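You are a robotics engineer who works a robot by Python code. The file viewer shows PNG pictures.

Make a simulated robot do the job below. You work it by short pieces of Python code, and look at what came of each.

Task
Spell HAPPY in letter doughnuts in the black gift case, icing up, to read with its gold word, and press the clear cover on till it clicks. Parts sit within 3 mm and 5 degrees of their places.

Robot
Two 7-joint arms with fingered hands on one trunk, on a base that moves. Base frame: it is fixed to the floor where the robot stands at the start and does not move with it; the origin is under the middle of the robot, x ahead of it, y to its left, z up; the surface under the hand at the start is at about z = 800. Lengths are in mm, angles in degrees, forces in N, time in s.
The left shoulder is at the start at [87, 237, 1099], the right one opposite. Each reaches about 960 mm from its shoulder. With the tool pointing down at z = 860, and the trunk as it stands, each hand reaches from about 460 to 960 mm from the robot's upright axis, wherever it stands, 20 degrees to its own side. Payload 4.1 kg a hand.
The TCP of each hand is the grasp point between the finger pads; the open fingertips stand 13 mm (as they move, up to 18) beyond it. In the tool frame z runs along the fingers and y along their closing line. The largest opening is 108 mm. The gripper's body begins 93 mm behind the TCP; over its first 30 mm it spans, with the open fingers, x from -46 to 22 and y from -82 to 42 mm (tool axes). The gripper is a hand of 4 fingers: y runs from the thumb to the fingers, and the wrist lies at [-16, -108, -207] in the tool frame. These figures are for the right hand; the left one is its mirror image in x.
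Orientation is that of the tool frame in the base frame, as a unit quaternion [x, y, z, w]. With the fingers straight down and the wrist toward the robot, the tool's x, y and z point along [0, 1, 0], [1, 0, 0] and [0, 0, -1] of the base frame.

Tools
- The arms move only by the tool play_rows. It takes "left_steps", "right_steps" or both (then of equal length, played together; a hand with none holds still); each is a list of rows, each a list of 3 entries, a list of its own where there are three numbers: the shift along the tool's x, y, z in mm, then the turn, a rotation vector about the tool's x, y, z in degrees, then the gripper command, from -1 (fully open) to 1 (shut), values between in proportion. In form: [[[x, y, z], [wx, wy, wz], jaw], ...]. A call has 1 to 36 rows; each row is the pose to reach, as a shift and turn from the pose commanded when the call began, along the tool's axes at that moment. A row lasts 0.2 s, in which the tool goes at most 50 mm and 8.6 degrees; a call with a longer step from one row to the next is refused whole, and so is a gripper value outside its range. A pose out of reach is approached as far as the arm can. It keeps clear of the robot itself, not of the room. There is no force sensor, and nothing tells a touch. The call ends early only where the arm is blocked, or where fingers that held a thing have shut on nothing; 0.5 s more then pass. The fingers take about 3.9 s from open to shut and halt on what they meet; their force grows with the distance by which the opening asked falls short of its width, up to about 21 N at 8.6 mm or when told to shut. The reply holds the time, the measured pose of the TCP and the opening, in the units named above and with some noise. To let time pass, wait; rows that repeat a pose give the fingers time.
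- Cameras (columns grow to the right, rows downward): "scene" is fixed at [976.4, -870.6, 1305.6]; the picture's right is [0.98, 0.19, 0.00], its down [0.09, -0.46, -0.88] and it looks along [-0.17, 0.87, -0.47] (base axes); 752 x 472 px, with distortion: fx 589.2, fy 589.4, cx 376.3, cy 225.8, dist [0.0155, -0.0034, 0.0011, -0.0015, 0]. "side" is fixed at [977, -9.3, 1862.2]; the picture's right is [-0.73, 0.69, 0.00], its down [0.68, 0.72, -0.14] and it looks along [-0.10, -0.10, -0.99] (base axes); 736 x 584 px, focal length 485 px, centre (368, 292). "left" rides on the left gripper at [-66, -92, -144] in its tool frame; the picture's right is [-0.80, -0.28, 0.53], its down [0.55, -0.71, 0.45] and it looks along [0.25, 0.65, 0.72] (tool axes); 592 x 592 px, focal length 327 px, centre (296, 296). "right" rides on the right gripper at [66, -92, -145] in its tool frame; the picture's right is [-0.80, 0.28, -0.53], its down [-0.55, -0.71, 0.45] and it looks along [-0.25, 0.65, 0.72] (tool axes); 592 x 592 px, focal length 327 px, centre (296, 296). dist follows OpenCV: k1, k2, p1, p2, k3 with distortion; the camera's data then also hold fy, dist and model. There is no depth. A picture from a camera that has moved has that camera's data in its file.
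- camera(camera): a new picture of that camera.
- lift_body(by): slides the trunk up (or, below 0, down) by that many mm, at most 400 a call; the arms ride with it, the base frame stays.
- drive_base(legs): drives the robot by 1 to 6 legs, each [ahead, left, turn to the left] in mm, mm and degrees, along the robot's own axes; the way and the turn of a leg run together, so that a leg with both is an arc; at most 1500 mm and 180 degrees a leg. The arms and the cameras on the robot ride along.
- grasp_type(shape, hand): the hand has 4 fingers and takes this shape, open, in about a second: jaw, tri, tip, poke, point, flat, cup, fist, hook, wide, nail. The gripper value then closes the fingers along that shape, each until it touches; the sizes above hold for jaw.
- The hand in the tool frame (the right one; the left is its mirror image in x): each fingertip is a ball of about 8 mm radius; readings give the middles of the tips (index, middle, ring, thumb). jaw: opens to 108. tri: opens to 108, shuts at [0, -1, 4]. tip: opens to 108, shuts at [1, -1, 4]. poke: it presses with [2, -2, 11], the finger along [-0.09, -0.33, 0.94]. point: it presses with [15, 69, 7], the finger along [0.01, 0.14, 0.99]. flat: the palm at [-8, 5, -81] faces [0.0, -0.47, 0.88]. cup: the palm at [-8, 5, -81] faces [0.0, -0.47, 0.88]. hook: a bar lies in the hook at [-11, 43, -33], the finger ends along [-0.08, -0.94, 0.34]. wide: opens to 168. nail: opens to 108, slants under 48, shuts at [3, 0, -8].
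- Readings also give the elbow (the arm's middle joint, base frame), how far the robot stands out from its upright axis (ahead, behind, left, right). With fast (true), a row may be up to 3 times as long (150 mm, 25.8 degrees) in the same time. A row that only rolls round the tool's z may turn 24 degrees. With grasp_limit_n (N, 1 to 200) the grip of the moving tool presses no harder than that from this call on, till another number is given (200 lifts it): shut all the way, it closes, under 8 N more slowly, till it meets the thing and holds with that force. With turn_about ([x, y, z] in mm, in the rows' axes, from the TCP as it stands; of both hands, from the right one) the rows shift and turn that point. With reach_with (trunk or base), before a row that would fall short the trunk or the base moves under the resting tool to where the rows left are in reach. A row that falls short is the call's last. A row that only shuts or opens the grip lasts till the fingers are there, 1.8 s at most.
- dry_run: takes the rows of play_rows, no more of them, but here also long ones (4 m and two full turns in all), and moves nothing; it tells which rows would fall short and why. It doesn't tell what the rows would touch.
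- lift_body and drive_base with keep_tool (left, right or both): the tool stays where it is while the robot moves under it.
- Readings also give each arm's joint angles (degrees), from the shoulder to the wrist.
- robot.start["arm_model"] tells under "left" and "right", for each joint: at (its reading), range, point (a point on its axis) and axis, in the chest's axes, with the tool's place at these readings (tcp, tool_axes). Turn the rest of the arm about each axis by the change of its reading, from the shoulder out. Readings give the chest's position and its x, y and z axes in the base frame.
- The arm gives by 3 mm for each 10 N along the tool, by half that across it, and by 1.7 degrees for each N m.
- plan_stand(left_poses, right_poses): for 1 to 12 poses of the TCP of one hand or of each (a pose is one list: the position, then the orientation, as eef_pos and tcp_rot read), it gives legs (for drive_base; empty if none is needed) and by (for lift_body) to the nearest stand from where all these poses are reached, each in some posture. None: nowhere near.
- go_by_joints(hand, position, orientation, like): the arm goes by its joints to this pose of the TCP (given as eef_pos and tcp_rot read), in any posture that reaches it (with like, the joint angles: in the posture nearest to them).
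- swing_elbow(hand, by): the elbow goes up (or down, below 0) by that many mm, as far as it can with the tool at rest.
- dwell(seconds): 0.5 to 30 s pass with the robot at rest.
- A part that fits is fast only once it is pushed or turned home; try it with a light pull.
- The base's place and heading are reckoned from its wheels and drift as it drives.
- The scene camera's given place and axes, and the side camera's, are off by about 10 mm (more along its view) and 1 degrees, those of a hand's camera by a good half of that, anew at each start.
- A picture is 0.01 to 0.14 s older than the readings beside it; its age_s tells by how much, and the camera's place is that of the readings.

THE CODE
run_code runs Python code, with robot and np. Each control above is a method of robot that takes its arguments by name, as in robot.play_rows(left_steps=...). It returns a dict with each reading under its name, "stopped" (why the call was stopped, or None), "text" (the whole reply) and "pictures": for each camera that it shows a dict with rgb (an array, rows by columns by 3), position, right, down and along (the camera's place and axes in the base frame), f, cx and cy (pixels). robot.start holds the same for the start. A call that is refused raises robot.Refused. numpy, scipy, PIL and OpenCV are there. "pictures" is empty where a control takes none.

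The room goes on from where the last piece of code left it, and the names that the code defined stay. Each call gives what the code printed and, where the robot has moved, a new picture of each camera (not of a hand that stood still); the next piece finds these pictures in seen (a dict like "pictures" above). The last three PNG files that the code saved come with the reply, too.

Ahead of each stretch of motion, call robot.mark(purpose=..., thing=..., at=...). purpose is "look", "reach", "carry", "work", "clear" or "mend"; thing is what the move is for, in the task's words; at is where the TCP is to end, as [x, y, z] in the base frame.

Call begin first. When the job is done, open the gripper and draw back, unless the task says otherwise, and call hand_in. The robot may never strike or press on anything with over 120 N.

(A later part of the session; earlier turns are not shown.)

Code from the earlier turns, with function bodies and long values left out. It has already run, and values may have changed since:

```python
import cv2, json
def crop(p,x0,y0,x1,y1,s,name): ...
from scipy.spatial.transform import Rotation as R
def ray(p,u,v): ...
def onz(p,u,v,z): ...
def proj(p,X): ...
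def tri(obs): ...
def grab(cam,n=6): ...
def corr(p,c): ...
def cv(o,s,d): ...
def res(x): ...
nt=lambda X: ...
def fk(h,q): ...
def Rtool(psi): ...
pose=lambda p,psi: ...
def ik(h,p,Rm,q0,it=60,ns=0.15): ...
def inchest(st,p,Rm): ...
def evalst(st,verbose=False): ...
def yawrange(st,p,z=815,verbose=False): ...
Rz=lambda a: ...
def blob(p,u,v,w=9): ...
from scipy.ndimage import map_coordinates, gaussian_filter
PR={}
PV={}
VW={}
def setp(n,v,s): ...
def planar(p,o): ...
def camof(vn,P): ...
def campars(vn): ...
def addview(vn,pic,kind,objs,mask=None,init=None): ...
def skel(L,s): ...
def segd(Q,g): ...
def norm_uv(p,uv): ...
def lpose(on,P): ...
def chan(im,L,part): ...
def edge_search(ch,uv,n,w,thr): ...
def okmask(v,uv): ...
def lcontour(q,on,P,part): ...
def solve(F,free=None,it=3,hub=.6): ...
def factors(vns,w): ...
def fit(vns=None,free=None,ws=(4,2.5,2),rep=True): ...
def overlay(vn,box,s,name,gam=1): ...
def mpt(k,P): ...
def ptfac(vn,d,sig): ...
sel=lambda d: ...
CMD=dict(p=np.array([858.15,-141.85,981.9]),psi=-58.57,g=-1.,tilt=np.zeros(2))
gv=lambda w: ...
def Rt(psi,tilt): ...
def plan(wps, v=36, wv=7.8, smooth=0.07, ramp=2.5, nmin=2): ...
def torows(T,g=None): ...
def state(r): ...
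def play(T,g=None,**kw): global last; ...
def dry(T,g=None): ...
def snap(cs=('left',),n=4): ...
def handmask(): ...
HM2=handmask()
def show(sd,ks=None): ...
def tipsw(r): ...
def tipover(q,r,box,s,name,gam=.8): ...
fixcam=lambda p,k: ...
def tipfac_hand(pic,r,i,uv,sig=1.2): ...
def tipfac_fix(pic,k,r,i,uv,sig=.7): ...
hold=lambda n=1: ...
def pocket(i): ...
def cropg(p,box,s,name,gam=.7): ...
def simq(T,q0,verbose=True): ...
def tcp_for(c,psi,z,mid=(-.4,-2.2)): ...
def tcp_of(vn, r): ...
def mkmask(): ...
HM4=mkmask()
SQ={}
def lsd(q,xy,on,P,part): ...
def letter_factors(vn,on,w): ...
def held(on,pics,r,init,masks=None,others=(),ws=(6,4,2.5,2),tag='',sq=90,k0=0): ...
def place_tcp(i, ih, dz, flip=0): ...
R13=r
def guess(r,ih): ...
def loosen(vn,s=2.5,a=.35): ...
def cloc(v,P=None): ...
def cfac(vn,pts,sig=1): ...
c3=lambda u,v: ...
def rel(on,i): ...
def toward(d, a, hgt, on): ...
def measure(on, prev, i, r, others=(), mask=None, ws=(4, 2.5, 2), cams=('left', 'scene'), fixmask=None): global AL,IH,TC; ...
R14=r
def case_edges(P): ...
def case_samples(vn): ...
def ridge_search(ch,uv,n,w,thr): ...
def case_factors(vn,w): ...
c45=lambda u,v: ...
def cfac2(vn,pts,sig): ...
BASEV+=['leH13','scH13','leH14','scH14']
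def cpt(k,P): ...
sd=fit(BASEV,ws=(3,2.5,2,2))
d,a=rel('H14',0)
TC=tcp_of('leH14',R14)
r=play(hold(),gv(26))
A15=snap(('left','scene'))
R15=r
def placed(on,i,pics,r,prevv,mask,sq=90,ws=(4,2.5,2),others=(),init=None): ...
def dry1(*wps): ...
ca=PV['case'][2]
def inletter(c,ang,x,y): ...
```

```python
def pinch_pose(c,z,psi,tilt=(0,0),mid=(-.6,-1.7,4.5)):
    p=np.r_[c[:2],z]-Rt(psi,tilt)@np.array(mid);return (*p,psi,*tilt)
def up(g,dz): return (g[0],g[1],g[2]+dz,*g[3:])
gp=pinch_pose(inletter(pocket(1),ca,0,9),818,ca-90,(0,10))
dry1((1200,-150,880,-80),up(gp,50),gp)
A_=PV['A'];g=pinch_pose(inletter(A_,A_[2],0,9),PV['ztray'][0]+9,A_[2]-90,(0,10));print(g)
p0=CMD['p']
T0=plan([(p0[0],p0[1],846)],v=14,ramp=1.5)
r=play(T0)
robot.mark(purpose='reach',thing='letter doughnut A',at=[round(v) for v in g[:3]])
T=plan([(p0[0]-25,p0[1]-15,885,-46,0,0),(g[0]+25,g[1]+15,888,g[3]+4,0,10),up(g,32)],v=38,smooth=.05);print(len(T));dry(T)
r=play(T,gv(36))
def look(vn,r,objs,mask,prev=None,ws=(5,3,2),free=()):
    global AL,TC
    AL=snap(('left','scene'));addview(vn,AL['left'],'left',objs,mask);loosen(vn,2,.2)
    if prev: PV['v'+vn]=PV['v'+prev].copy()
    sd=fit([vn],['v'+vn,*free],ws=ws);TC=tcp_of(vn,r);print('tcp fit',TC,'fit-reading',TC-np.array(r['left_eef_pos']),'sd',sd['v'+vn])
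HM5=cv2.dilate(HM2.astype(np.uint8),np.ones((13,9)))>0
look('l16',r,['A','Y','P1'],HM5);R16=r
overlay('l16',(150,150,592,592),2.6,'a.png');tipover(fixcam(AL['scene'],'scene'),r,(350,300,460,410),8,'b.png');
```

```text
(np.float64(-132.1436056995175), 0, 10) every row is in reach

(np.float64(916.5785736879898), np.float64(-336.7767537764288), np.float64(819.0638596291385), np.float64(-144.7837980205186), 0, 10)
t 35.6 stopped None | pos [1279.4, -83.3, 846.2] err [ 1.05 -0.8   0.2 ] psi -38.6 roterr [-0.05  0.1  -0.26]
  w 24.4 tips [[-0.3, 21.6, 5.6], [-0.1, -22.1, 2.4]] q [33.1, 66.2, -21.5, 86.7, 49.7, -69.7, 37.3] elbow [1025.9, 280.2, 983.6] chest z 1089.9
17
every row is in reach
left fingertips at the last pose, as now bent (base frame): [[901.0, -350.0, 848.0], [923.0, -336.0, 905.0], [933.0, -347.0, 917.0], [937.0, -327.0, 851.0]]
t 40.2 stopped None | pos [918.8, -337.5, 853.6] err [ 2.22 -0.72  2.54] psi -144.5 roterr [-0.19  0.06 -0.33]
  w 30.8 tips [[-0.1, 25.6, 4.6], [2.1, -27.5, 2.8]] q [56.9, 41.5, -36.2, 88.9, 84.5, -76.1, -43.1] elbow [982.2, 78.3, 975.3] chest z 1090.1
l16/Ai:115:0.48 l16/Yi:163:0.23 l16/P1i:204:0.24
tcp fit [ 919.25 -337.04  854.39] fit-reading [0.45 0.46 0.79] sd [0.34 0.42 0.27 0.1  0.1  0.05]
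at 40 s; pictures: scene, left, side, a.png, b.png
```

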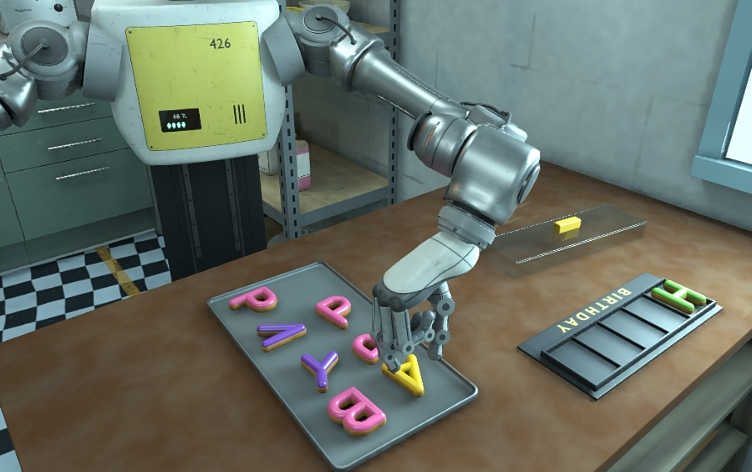

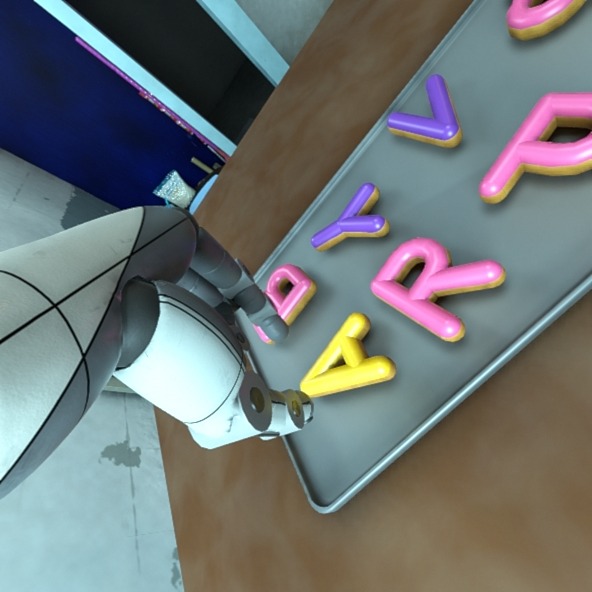

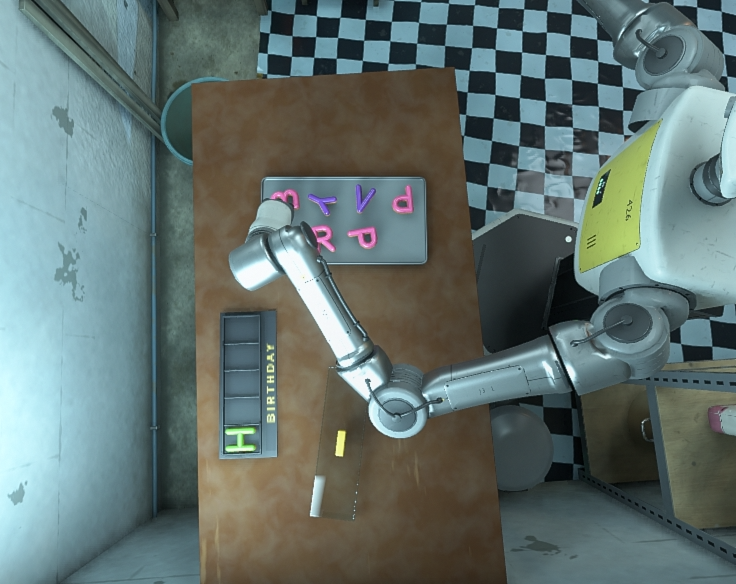

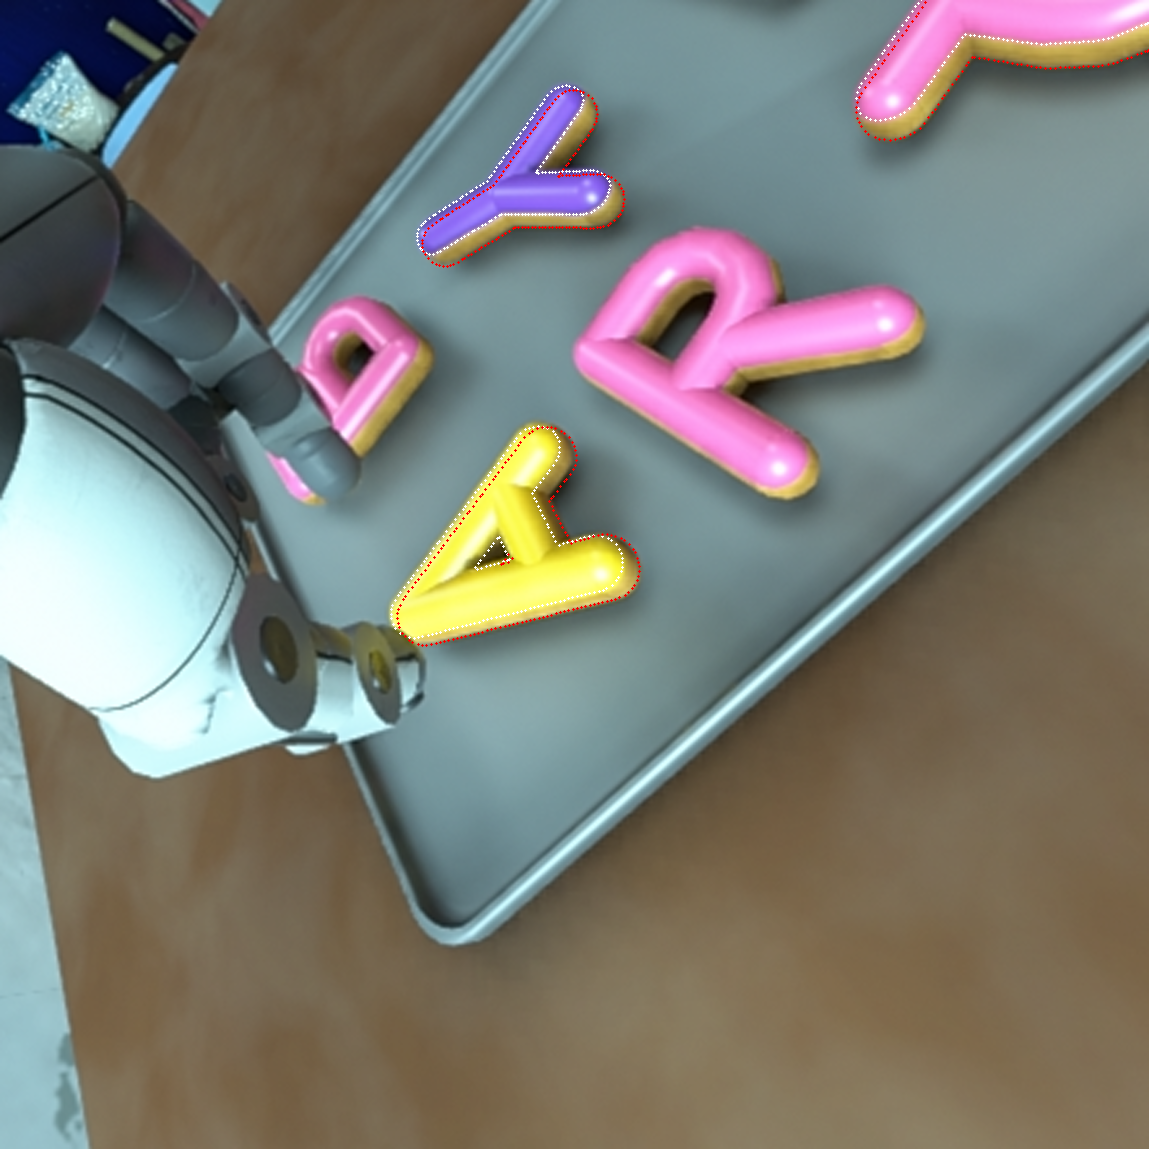

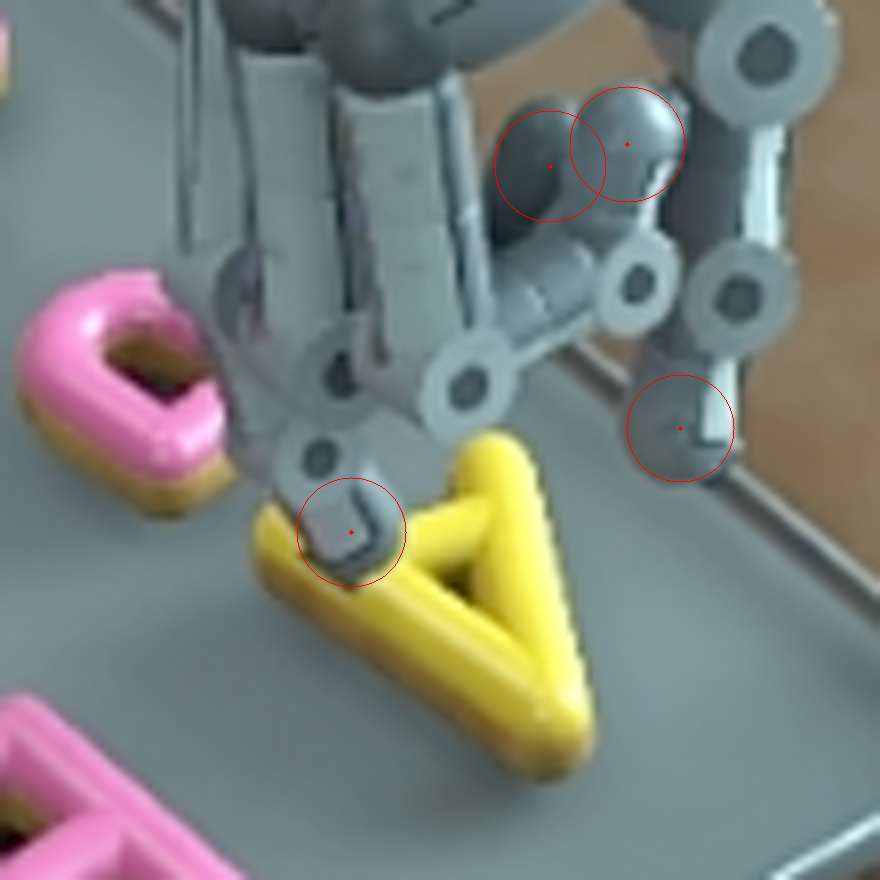

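```python
def chan(im,L,part):
    r,g,b=[im[...,i].astype(float) for i in range(3)]
    if part=='d': return np.clip(r-b,-60,45)*1.5
    if L in'PYV': return (r+b)/2-g
    return g-(r+b)/2
BASEV+=['l16'];sd=fit(BASEV,ws=(2.5,2),rep=False);show(sd,['he','A','shape','ztray','vl16','case'])
TC=tcp_of('l16',r);print(TC)
CMD['p']=TC.copy()
A_=PV['A'];g=pinch_pose(inletter(A_,A_[2],0,8.5),PV['ztray'][0]+8.8,A_[2]-90,(0,10),mid=(.2,-.8,4.1));print(g)
r=play(plan([up(g,16),g],v=10,ramp=1.8))
look('l17',r,['A','Y','P1'],HM5,'l16');R17=r
r=play(hold(),1.0,grasp_limit_n=4)
A18=snap(('left','scene'));R18=r
crop(AL['left'],200,260,400,460,4,'a.png');crop(A18['left'],200,260,400,460,4,'b.png')
```

```text
he [ 4.93 -1.14 -7.38  0.17  0.11  0.03] [0.66 0.53 0.7  0.11 0.11 0.13]
shape [ 16.97  24.79   6.05   7.11  11.28  11.23  16.82 -12.87  16.84  -0.43  16.92   2.58  -3.03   0.09] [0.06 0.08 0.03 0.06 0.1  0.1  0.1  0.18 0.08 0.2  0.06 0.22 0.07 0.08]
ztray [805.43] [0.77]
A [ 912.9  -328.55  -54.73] [0.88 0.86 0.25]
case [1200.81 -167.14  -42.18  805.18] [1.25 1.14 0.17 0.81]
vl16 [ 0.02 -0.18 -0.72 -0.12 -0.05 -0.02] [0.66 0.82 0.64 0.12 0.12 0.08]
[ 919.25 -337.06  854.14]
(np.float64(916.626844623298), np.float64(-335.2139064245519), np.float64(818.2361060291183), np.float64(-144.73488199161702), 0, 10)
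t 41.8 stopped None | pos [917.0, -336.2, 817.9] err [ 0.37 -0.99 -0.34] psi -144.5 roterr [-0.15 -0.1  -0.28]
  w 30.8 tips [[-0.1, 25.6, 4.6], [2.1, -27.5, 2.8]] q [54.3, 40.4, -37.3, 88.4, 82.7, -73.8, -44.7] elbow [976.2, 83.1, 956.7] chest z 1090.1
l17/Ai:90:0.26 l17/Yi:159:0.24 l17/P1i:215:0.25
tcp fit [ 916.5  -336.59  818.02] fit-reading [-0.5  -0.39  0.12] sd [0.25 0.32 0.22 0.09 0.08 0.04]
t 42.9 stopped None | pos [917.0, -336.1, 817.7] err [ 0.37 -0.89 -0.54] psi -144.5 roterr [-0.15 -0.1  -0.28]
  w 19.2 tips [[-0.3, 16.0, 4.5], [0.3, -19.9, 3.2]] q [54.3, 40.4, -37.3, 88.4, 82.7, -73.8, -44.7] elbow [976.2, 83.1, 956.7] chest z 1090.1
at 43 s; pictures: scene, left, side, a.png, b.png
```

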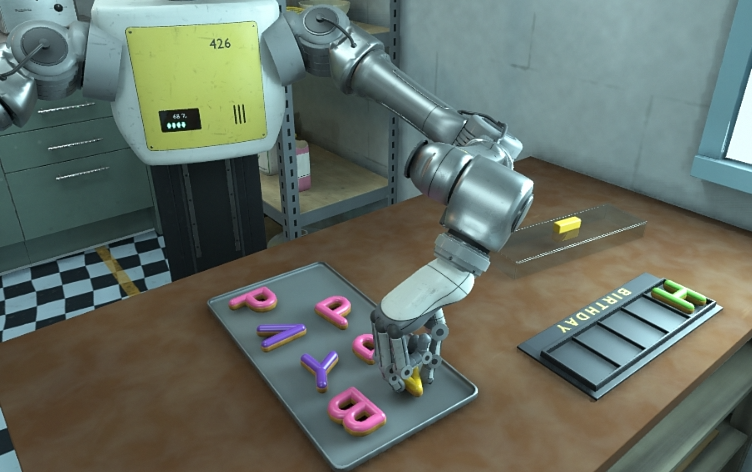

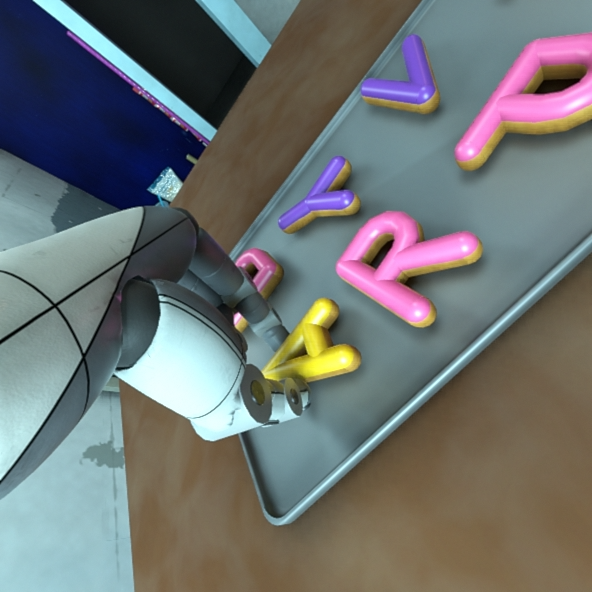

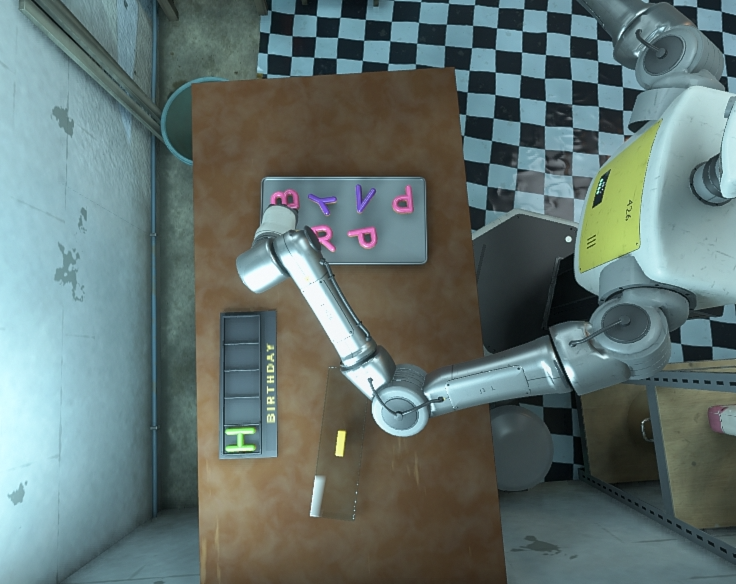

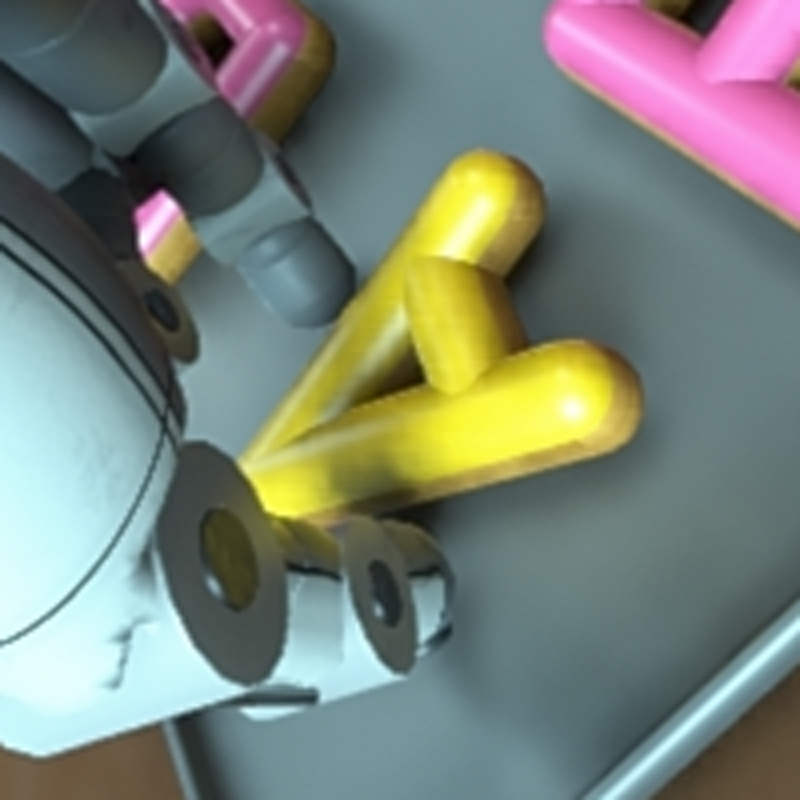

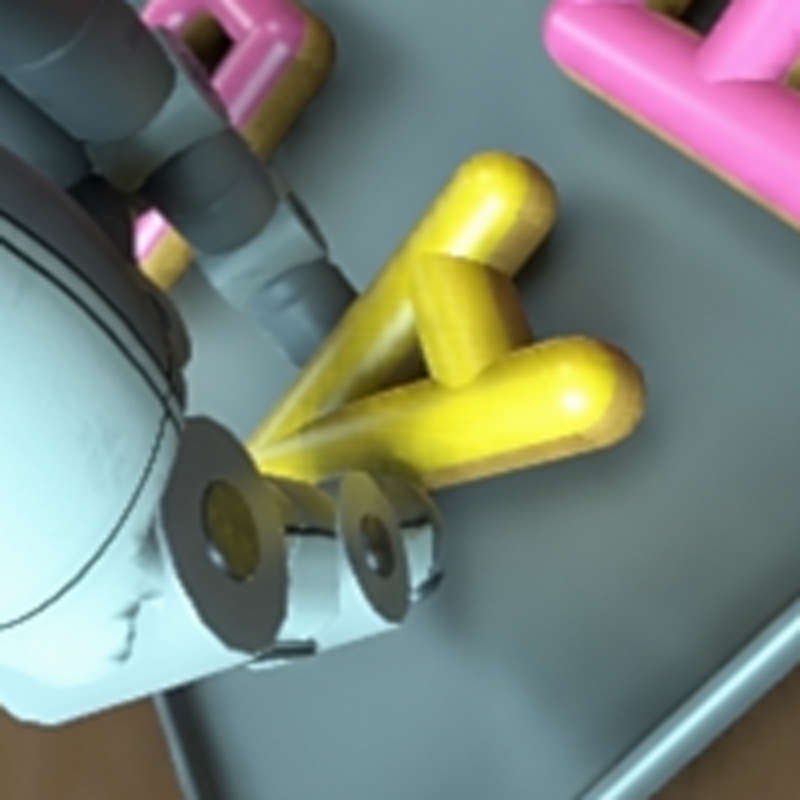

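```python
robot.mark(purpose='carry',thing='letter doughnut A',at=[round(v) for v in gp[:3]])
r=play(plan([(*CMD['p'][:2],843)],v=8,ramp=1.5))
A19=snap(('left','scene'));R19=r
HM6=HM2|HM4
a_=PV['A']
held('A18',{'left':A18['left']},R18,list(a_),masks={'left':HM6},others=['Y','P1'],sq=0)
IH=held('A19',A19,R19,[*PV['A18'],PV['ztray'][0]+25,0,0],masks={'left':HM6},others=['Y','P1'],sq=0,k0=-4)
overlay('leA19',(200,260,400,460),4,'a.png');overlay('scA19',(350,310,460,420),8,'b.png');
```

```text
t 44.9 stopped None | pos [916.1, -336.8, 841.3] err [-0.53 -1.59 -1.7 ] psi -144.5 roterr [-0.15 -0.1  -0.28]
  w 17.2 tips [[-0.9, 15.3, 5.0], [0.7, -18.8, 3.2]] q [55.9, 41.1, -36.5, 89.3, 83.7, -75.4, -43.2] elbow [978.7, 83.5, 966.7] chest z 1090.1
leA18/A18i:93:0.21 leA18/Yi:159:0.22 leA18/P1i:218:0.22
A18 [ 912.   -327.37  -56.37] [0.24 0.4  0.41] squeeze % [-5.53 -1.21 -0.86] 
 tcp [ 916.41 -336.61  817.53] in tool: bottom centre [-12.01  -1.82  10.18] up [ 0.17  0.   -0.99] ydir [0.98 0.03 0.17]
leA19/A19i:92:0.19 leA19/Yi:161:0.23 leA19/P1i:212:0.17 scA19/A19i:24:0.12
A19 [ 912.05 -328.29  -56.82  829.39    2.68    0.5 ] [0.23 0.54 0.53 0.39 1.03 1.09] squeeze % [-11.05  -0.34  -1.41] 
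 tcp [ 915.17 -336.84  841.75] in tool: bottom centre [-10.76  -2.47  10.66] up [ 0.13  0.01 -0.99] ydir [0.99 0.04 0.13]
at 45 s; pictures: scene, left, side, a.png, b.png
```

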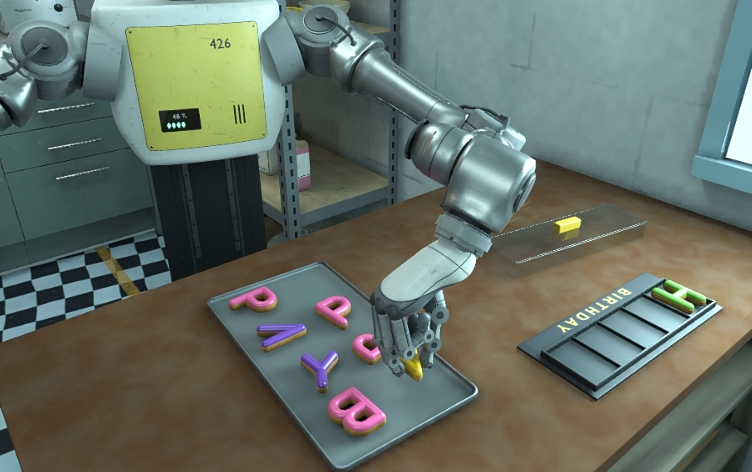

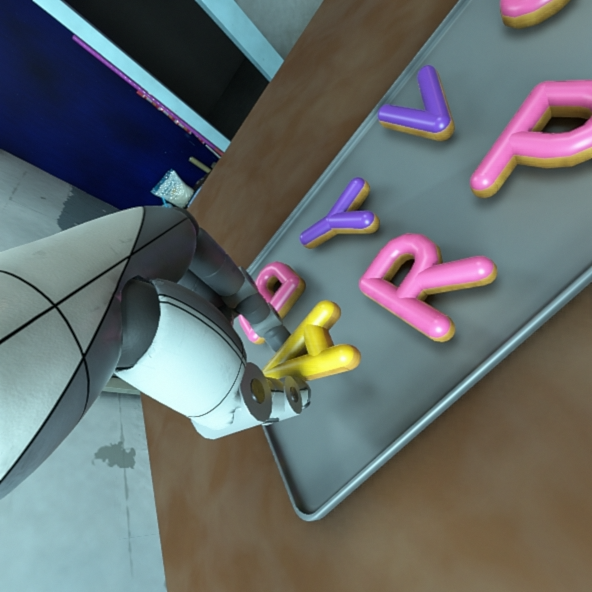

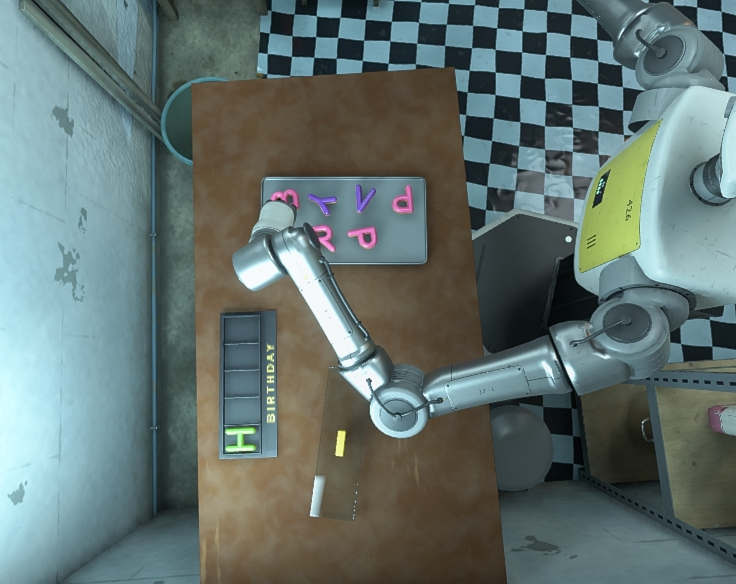

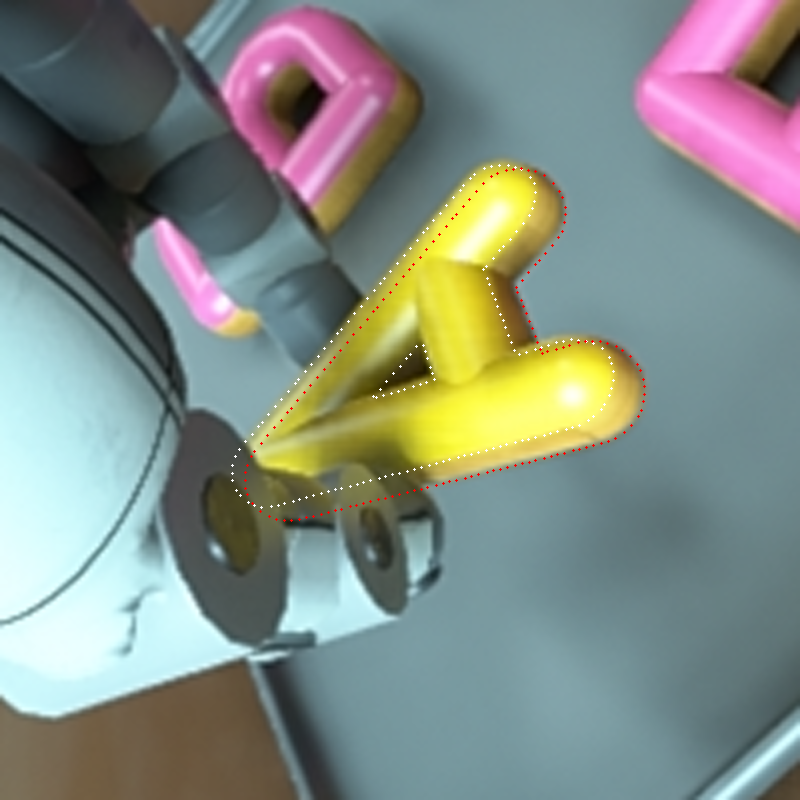

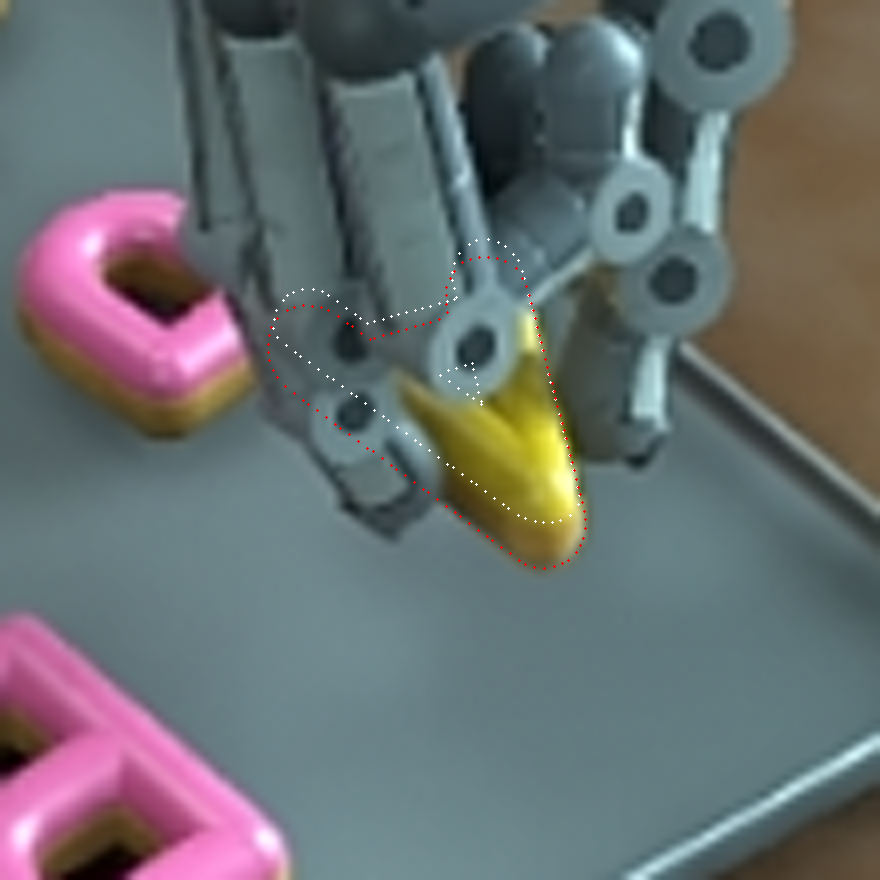

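```python
CMD['p']=np.array(r['left_eef_pos'])
def place_tcp(i,ih,dz,psi0,tilt=None):
    tilt=CMD['tilt'] if tilt is None else tilt
    t,M=ih;yd=Rt(0,tilt)@M[:,1];psi=PV['case'][2]-np.degrees(np.arctan2(yd[1],yd[0]));psi=psi0+(psi-psi0+180)%360-180
    p=pocket(i)+[0,0,dz]-Rt(psi,tilt)@t
    return (*p,psi,*tilt)
g=place_tcp(1,IH,30,-132);print(g)
p0=CMD['p']
T=plan([(p0[0]+20,p0[1]+12,872,-144),(g[0]-15,g[1]-10,875,g[3]),g],v=34,smooth=.05);print(len(T));dry(T)
r=play(T)
PV['vleA19']=np.zeros(6)
d,a=measure('A20','A19',1,r,others=['Hc'],mask=HM6,ws=(6,4,2.5,2));R20=r
overlay('leA20',(150,150,592,592),2.8,'a.png');overlay('scA20',(590,230,735,345),8,'b.png');
```

```text
(np.float64(1243.8685971273233), np.float64(-132.7823667849161), np.float64(847.5427712450249), np.float64(-129.82044519248453), np.float64(0.0), np.float64(9.999999999999995))
15
every row is in reach
left fingertips at the last pose, as now bent (base frame): [[1233.0, -143.0, 842.0], [1245.0, -129.0, 907.0], [1258.0, -136.0, 918.0], [1256.0, -118.0, 844.0]]
t 48.9 stopped None | pos [1243.5, -131.3, 847.1] err [-0.37  1.48 -0.44] psi -129.9 roterr [-0.19 -0.05  0.09]
  w 18.3 tips [[-0.1, 14.8, 4.1], [0.2, -18.4, 3.3]] q [52.2, 59.7, -22.7, 55.3, 96.0, -85.4, -76.8] elbow [1029.8, 184.8, 1027.2] chest z 1089.9
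leA20/A20i:89:0.19 leA20/case:493:0.26 leA20/Hci:223:0.41 scA20/A20i:45:0.33
tcp fit-reading [-0.47  0.79 -0.42] [ 0.11 -0.09 -0.02] in tool [-10.62   0.24  10.67] squeeze [-13.42   0.25   0.13] sd [0.22 0.33 0.38 0.23 0.52 0.85]
A20 vs pocket 1 right,up,height [ 1.59 -1.91 29.16] angle 0.5 tilt [1.97 0.29]
at 49 s; pictures: scene, left, side, a.png, b.png
```

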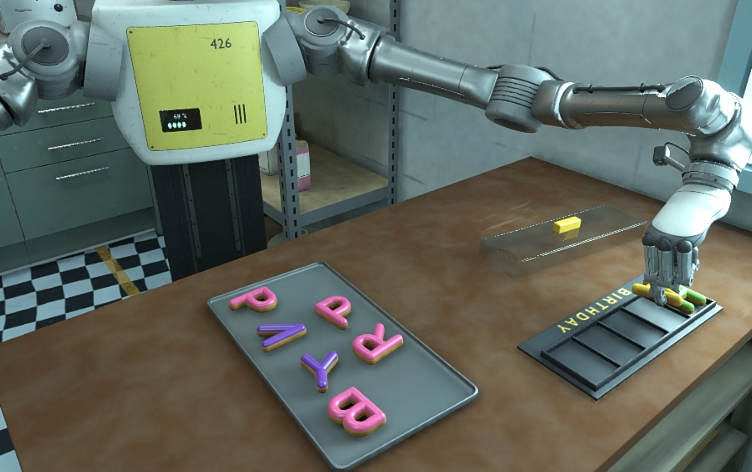

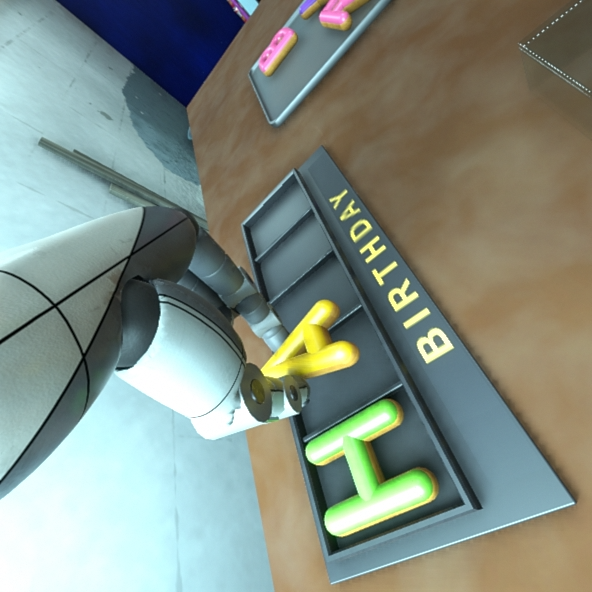

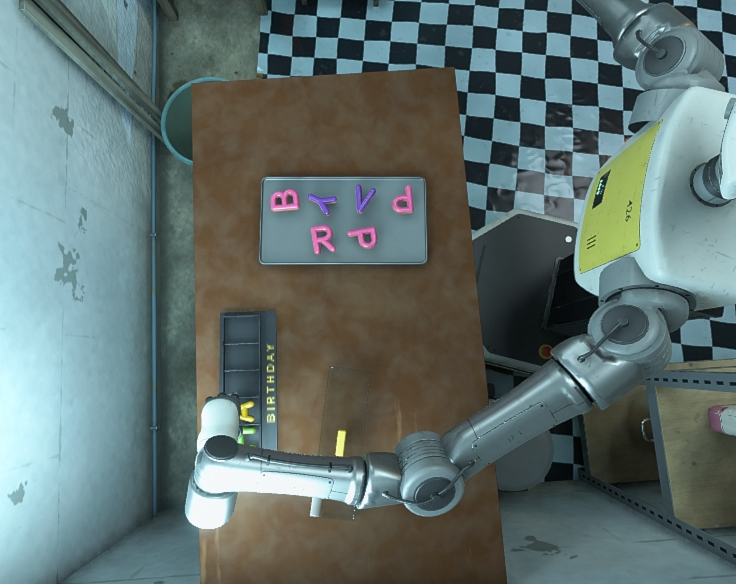

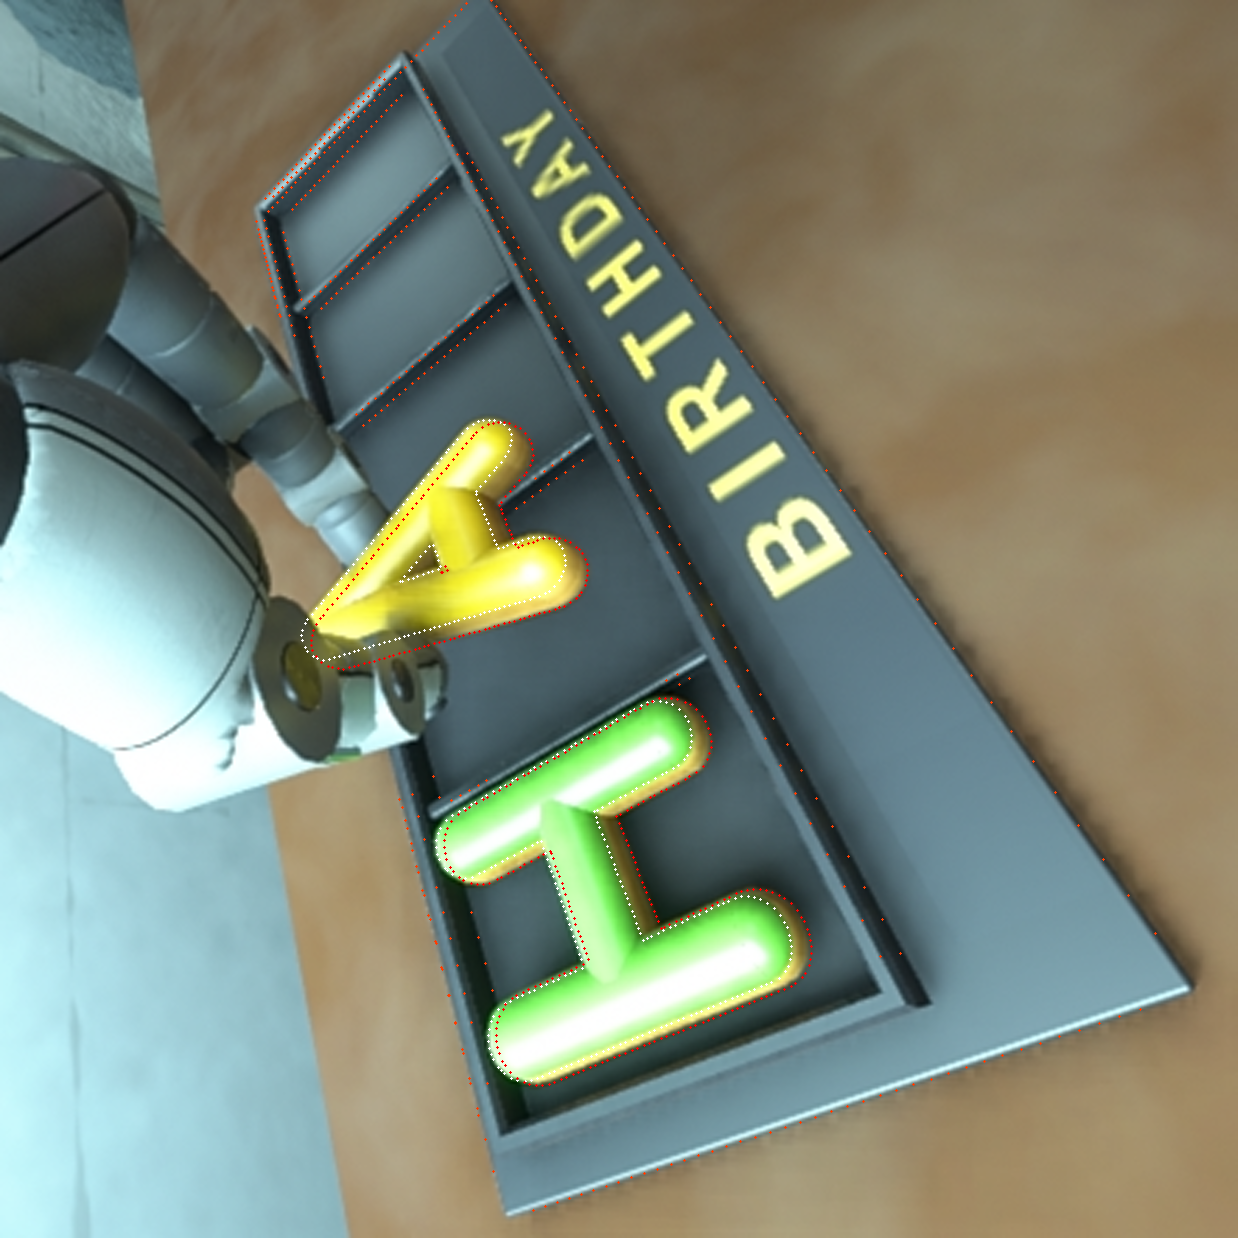

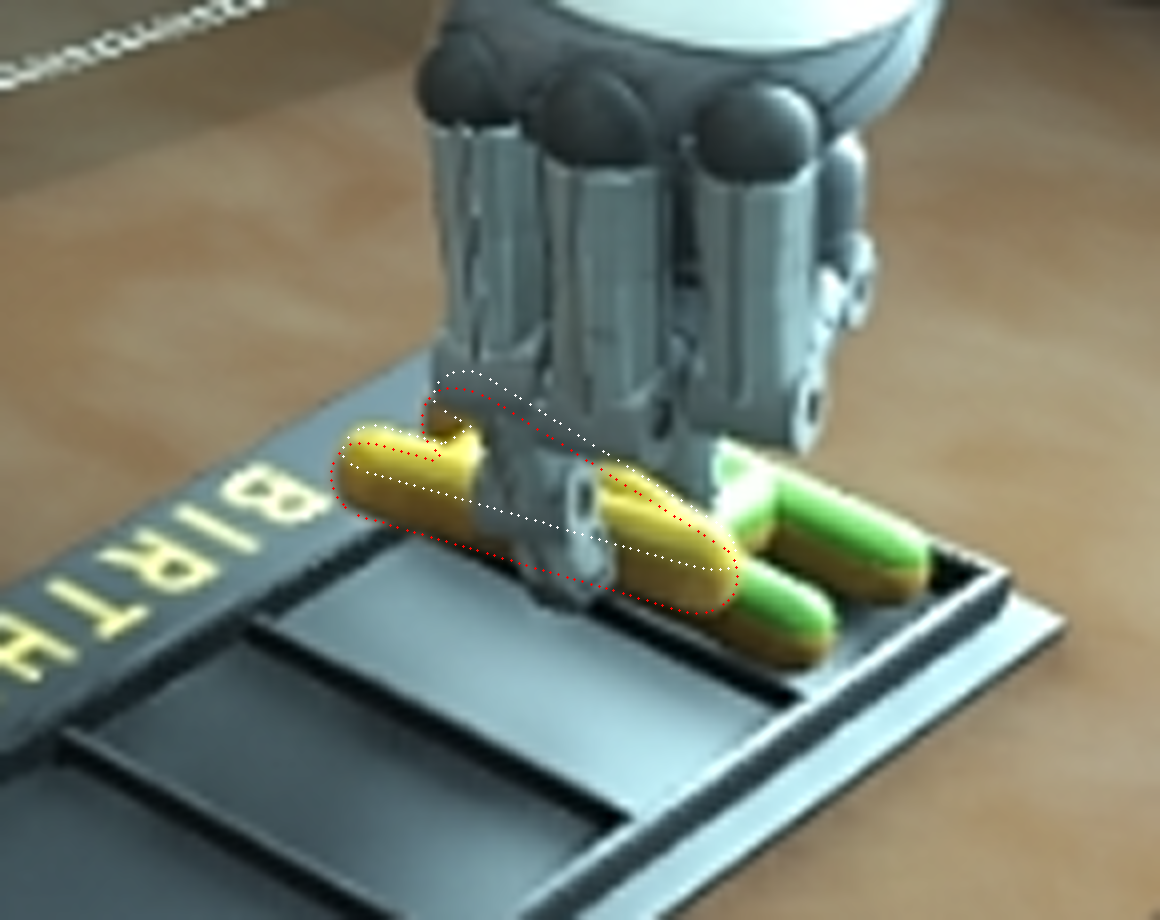

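```python
def inhand(on,r):
    TC=tcp_of('le'+on,r);t,M=lpose(on,PV);Mt=R.from_quat(r['left_tcp_rot']).as_matrix();return TC,(Mt.T@(t-TC),Mt.T@M)
addview('scH19',A19['scene'],'scene',['Hc','case'])
SI=grab('side',4)
m=np.zeros((472,752),np.uint8);cv2.fillPoly(m,[(np.array([(420,300),(420,415),(478,420),(462,520),(520,570),(540,615),(625,620),(625,530),(600,465),(720,500),(720,300)])/8+[590,230]).astype(np.int32)],1);VW['scA20']['mask']=m>0
BASEV+=['leHc','scH19','leA20','scA20']
PR['qHc'][1][:]=[1,.5,.5]
sd=fit(BASEV,ws=(2.5,2,2),rep=False);show(sd,['he','scene','A20','qA20','Hc','qHc','vleA20','case','cdim','ztray'])
rel('Hc',0);d,a=rel('A20',1)
for on,rr in(('H13',R13),('H14',R14),('A20',R20)):
    TC,IH=inhand(on,rr);print(on,TC-rr['left_eef_pos'],IH[0])
F=factors(['leA20','scA20','scH19'],2);print(' '.join(f'{a_}/{b}{c}:{len(f(PV))}:{np.median(np.abs(f(PV))):.2f}:{np.median(f(PV)):.2f}' for f,_,(a_,b,c) in F))
overlay('leA20',(240,280,400,440),7,'a.png');
```

```text
scene [ 1.03 -0.24 -1.5   0.51 -0.18 -0.09] [4.39 2.53 4.81 0.05 0.14 0.08]
he [ 4.8  -1.19 -7.59  0.17  0.11 -0.  ] [0.65 0.52 0.67 0.11 0.1  0.12]
ztray [805.35] [0.76]
case [1201.05 -167.06  -42.14  804.91] [1.03 1.03 0.16 0.79]
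cdim [145.07  40.7    3.81   9.81   5.75   2.12 153.2   48.56  72.98  56.5    0.47   2.22] [0.37 0.11 0.08 0.1  0.13 0.14 0.38 0.14 0.19 0.14 0.11 0.16]
Hc [1277.63  -83.84  -42.  ] [1.17 1.21 0.19]
qHc [-0.34  0.71  0.04] [0.33 0.24 0.49]
A20 [1236.46 -125.36  -41.73  834.14    1.91    0.19] [1.11 1.16 0.43 0.82 0.54 0.9 ]
qA20 [-13.42   0.16   0.11] [0.84 0.78 0.94]
vleA20 [ 0.98  0.28  0.08  0.06  0.   -0.03] [1.   1.11 0.89 0.1  0.13 0.11]
Hc vs pocket 0 right,up,height [-0.09  0.96  0.47] angle 0.1 tilt []
A20 vs pocket 1 right,up,height [ 1.83 -1.72 29.22] angle 0.4 tilt [1.91 0.19]
H13 [-1.65  0.71  1.17] [-1.58 -1.07 11.94]
H14 [-2.33  0.61 -0.16] [-1.26  0.87 11.58]
A20 [-0.27  0.6  -0.77] [-10.6    0.22  10.52]
leA20/A20i:90:0.19:-0.02 leA20/A20d:61:0.17:0.12 leA20/case:488:0.22:0.01 leA20/Hci:224:0.30:0.27 leA20/Hcd:123:0.07:0.00 scA20/A20i:38:0.40:-0.33 scA20/A20d:39:0.22:0.03 scH19/Hci:140:0.57:-0.54 scH19/Hcd:62:0.49:-0.49 scH19/case:723:0.11:-0.01
at 49 s; pictures: a.png
```

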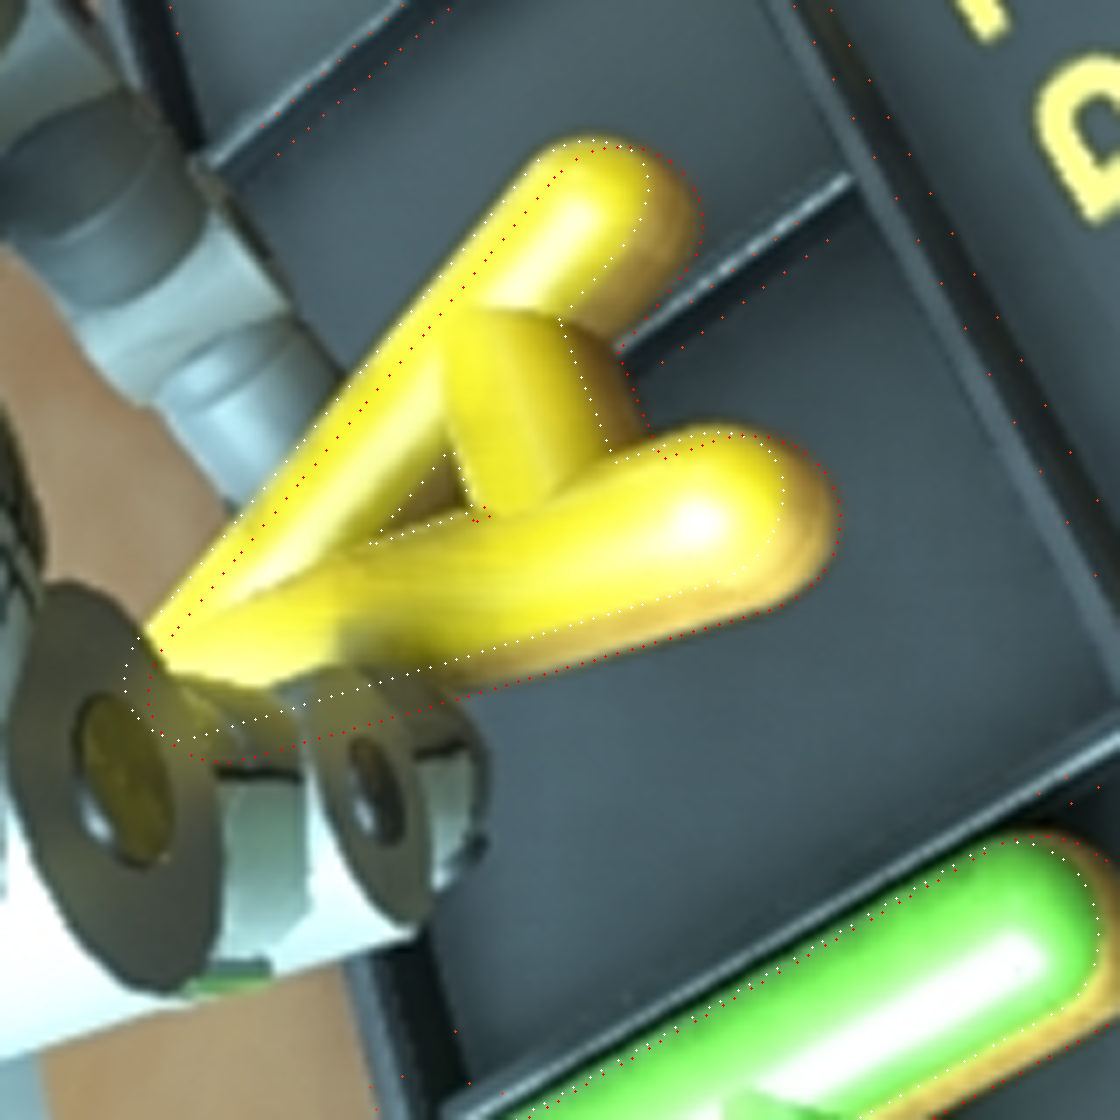

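```python
def letter_factors(vn,on,w):
    v=VW[vn];q=camof(vn,PV);out=[]
    for part in'id':
        c=lcontour(q,on,PV,part)
        if c is None or len(c[0])==0: continue
        uv,n,gn=c;ok=okmask(v,uv)
        if v['kind']=='scene': ok&=~((uv[:,0]>500)&(n@[.35,-.94]>.15))
        if part=='d': ok&=lsd(q,norm_uv(q,uv),on,PV,'i')/gn>2.0
        me=np.linalg.norm(lpose(on,PV)[0]-q['position'])
        for o2 in v['objs']+v.get('occ',[]):
            if o2 not in('case',on) and (np.linalg.norm(lpose(o2,PV)[0]-q['position'])<me or len(PV[o2])==6) and (o2.endswith('c') or len(PV[o2])==6):
                xy=norm_uv(q,uv);ok&=(lsd(q,xy,o2,PV,'d')>2)&(lsd(q,xy,o2,PV,'i')>2)
        e,k=edge_search(gaussian_filter(chan(q['rgb'],on[0],part),.5),uv,n,w,10);ok&=k
        if ok.sum()<4: continue
        xy=norm_uv(q,e[ok]);sc=gn[ok]*(1.0 if part=='i' else 1.6)
        out.append((lambda P,xy=xy,sc=sc,part=part:lsd(camof(vn,P),xy,on,P,part)/sc,campars(vn)+[on,'shape']+(['case','cdim'] if on.endswith('c') else ['ztray'])+(['q'+on] if on in SQ else []),(vn,on,part)))
    return out
sd=fit(BASEV,ws=(2.5,2,2),rep=False);show(sd,['he','scene','A20','qA20','Hc','qHc','vleA20','case','cdim','ztray'])
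rel('Hc',0);d,a=rel('A20',1)
for on,rr in(('H13',R13),('H14',R14),('A20',R20)):
    TC,IH=inhand(on,rr);print(on,TC-rr['left_eef_pos'],IH[0])
def resid(vns): 
    F=factors(vns,2);print(' '.join(f'{a_}/{b}{c}:{len(f(PV))}:{np.median(np.abs(f(PV))):.2f}:{np.median(f(PV)):.2f}' for f,_,(a_,b,c) in F))
resid(['leA20','scA20','scH19'])
overlay('scH19',(630,260,725,330),12,'a.png');
```

```text
scene [ 1.53 -0.3  -1.63  0.51 -0.24 -0.11] [4.92 2.55 4.83 0.05 0.27 0.15]
he [ 4.8  -1.18 -7.61  0.18  0.11  0.  ] [0.66 0.53 0.67 0.11 0.1  0.12]
ztray [805.3] [0.76]
case [1201.11 -167.19  -42.15  804.86] [1.03 1.04 0.16 0.8 ]
cdim [145.09  40.71   3.8    9.81   5.73   2.11 153.24  48.57  72.99  56.51   0.46   2.22] [0.37 0.11 0.09 0.1  0.13 0.14 0.38 0.15 0.19 0.14 0.11 0.16]
Hc [1277.73  -83.95  -42.01] [1.17 1.21 0.19]
qHc [-0.36  0.75  0.08] [0.33 0.25 0.49]
A20 [1236.6  -125.41  -41.71  834.19    1.89    0.11] [1.12 1.17 0.46 0.84 0.57 0.93]
qA20 [-13.67   0.32   0.22] [0.86 0.79 0.95]
vleA20 [ 0.88  0.37  0.16  0.06  0.01 -0.03] [1.01 1.11 0.9  0.1  0.13 0.11]
Hc vs pocket 0 right,up,height [-0.1   0.95  0.46] angle 0.1 tilt []
A20 vs pocket 1 right,up,height [ 1.72 -1.72 29.32] angle 0.4 tilt [1.89 0.11]
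H13 [-1.62  0.6   1.16] [-1.64 -1.14 11.77]
H14 [-2.26  0.5  -0.19] [-1.2   0.89 11.51]
A20 [-0.17  0.5  -0.8 ] [-10.58   0.15  10.44]
leA20/A20i:90:0.20:-0.02 leA20/A20d:61:0.16:0.11 leA20/case:488:0.22:0.01 leA20/Hci:224:0.30:0.27 leA20/Hcd:123:0.07:-0.00 scA20/A20i:16:0.45:-0.45 scA20/A20d:38:0.18:0.11 scH19/Hci:84:0.46:-0.40 scH19/Hcd:59:0.48:-0.48 scH19/case:725:0.11:-0.00
at 49 s; pictures: a.png
```

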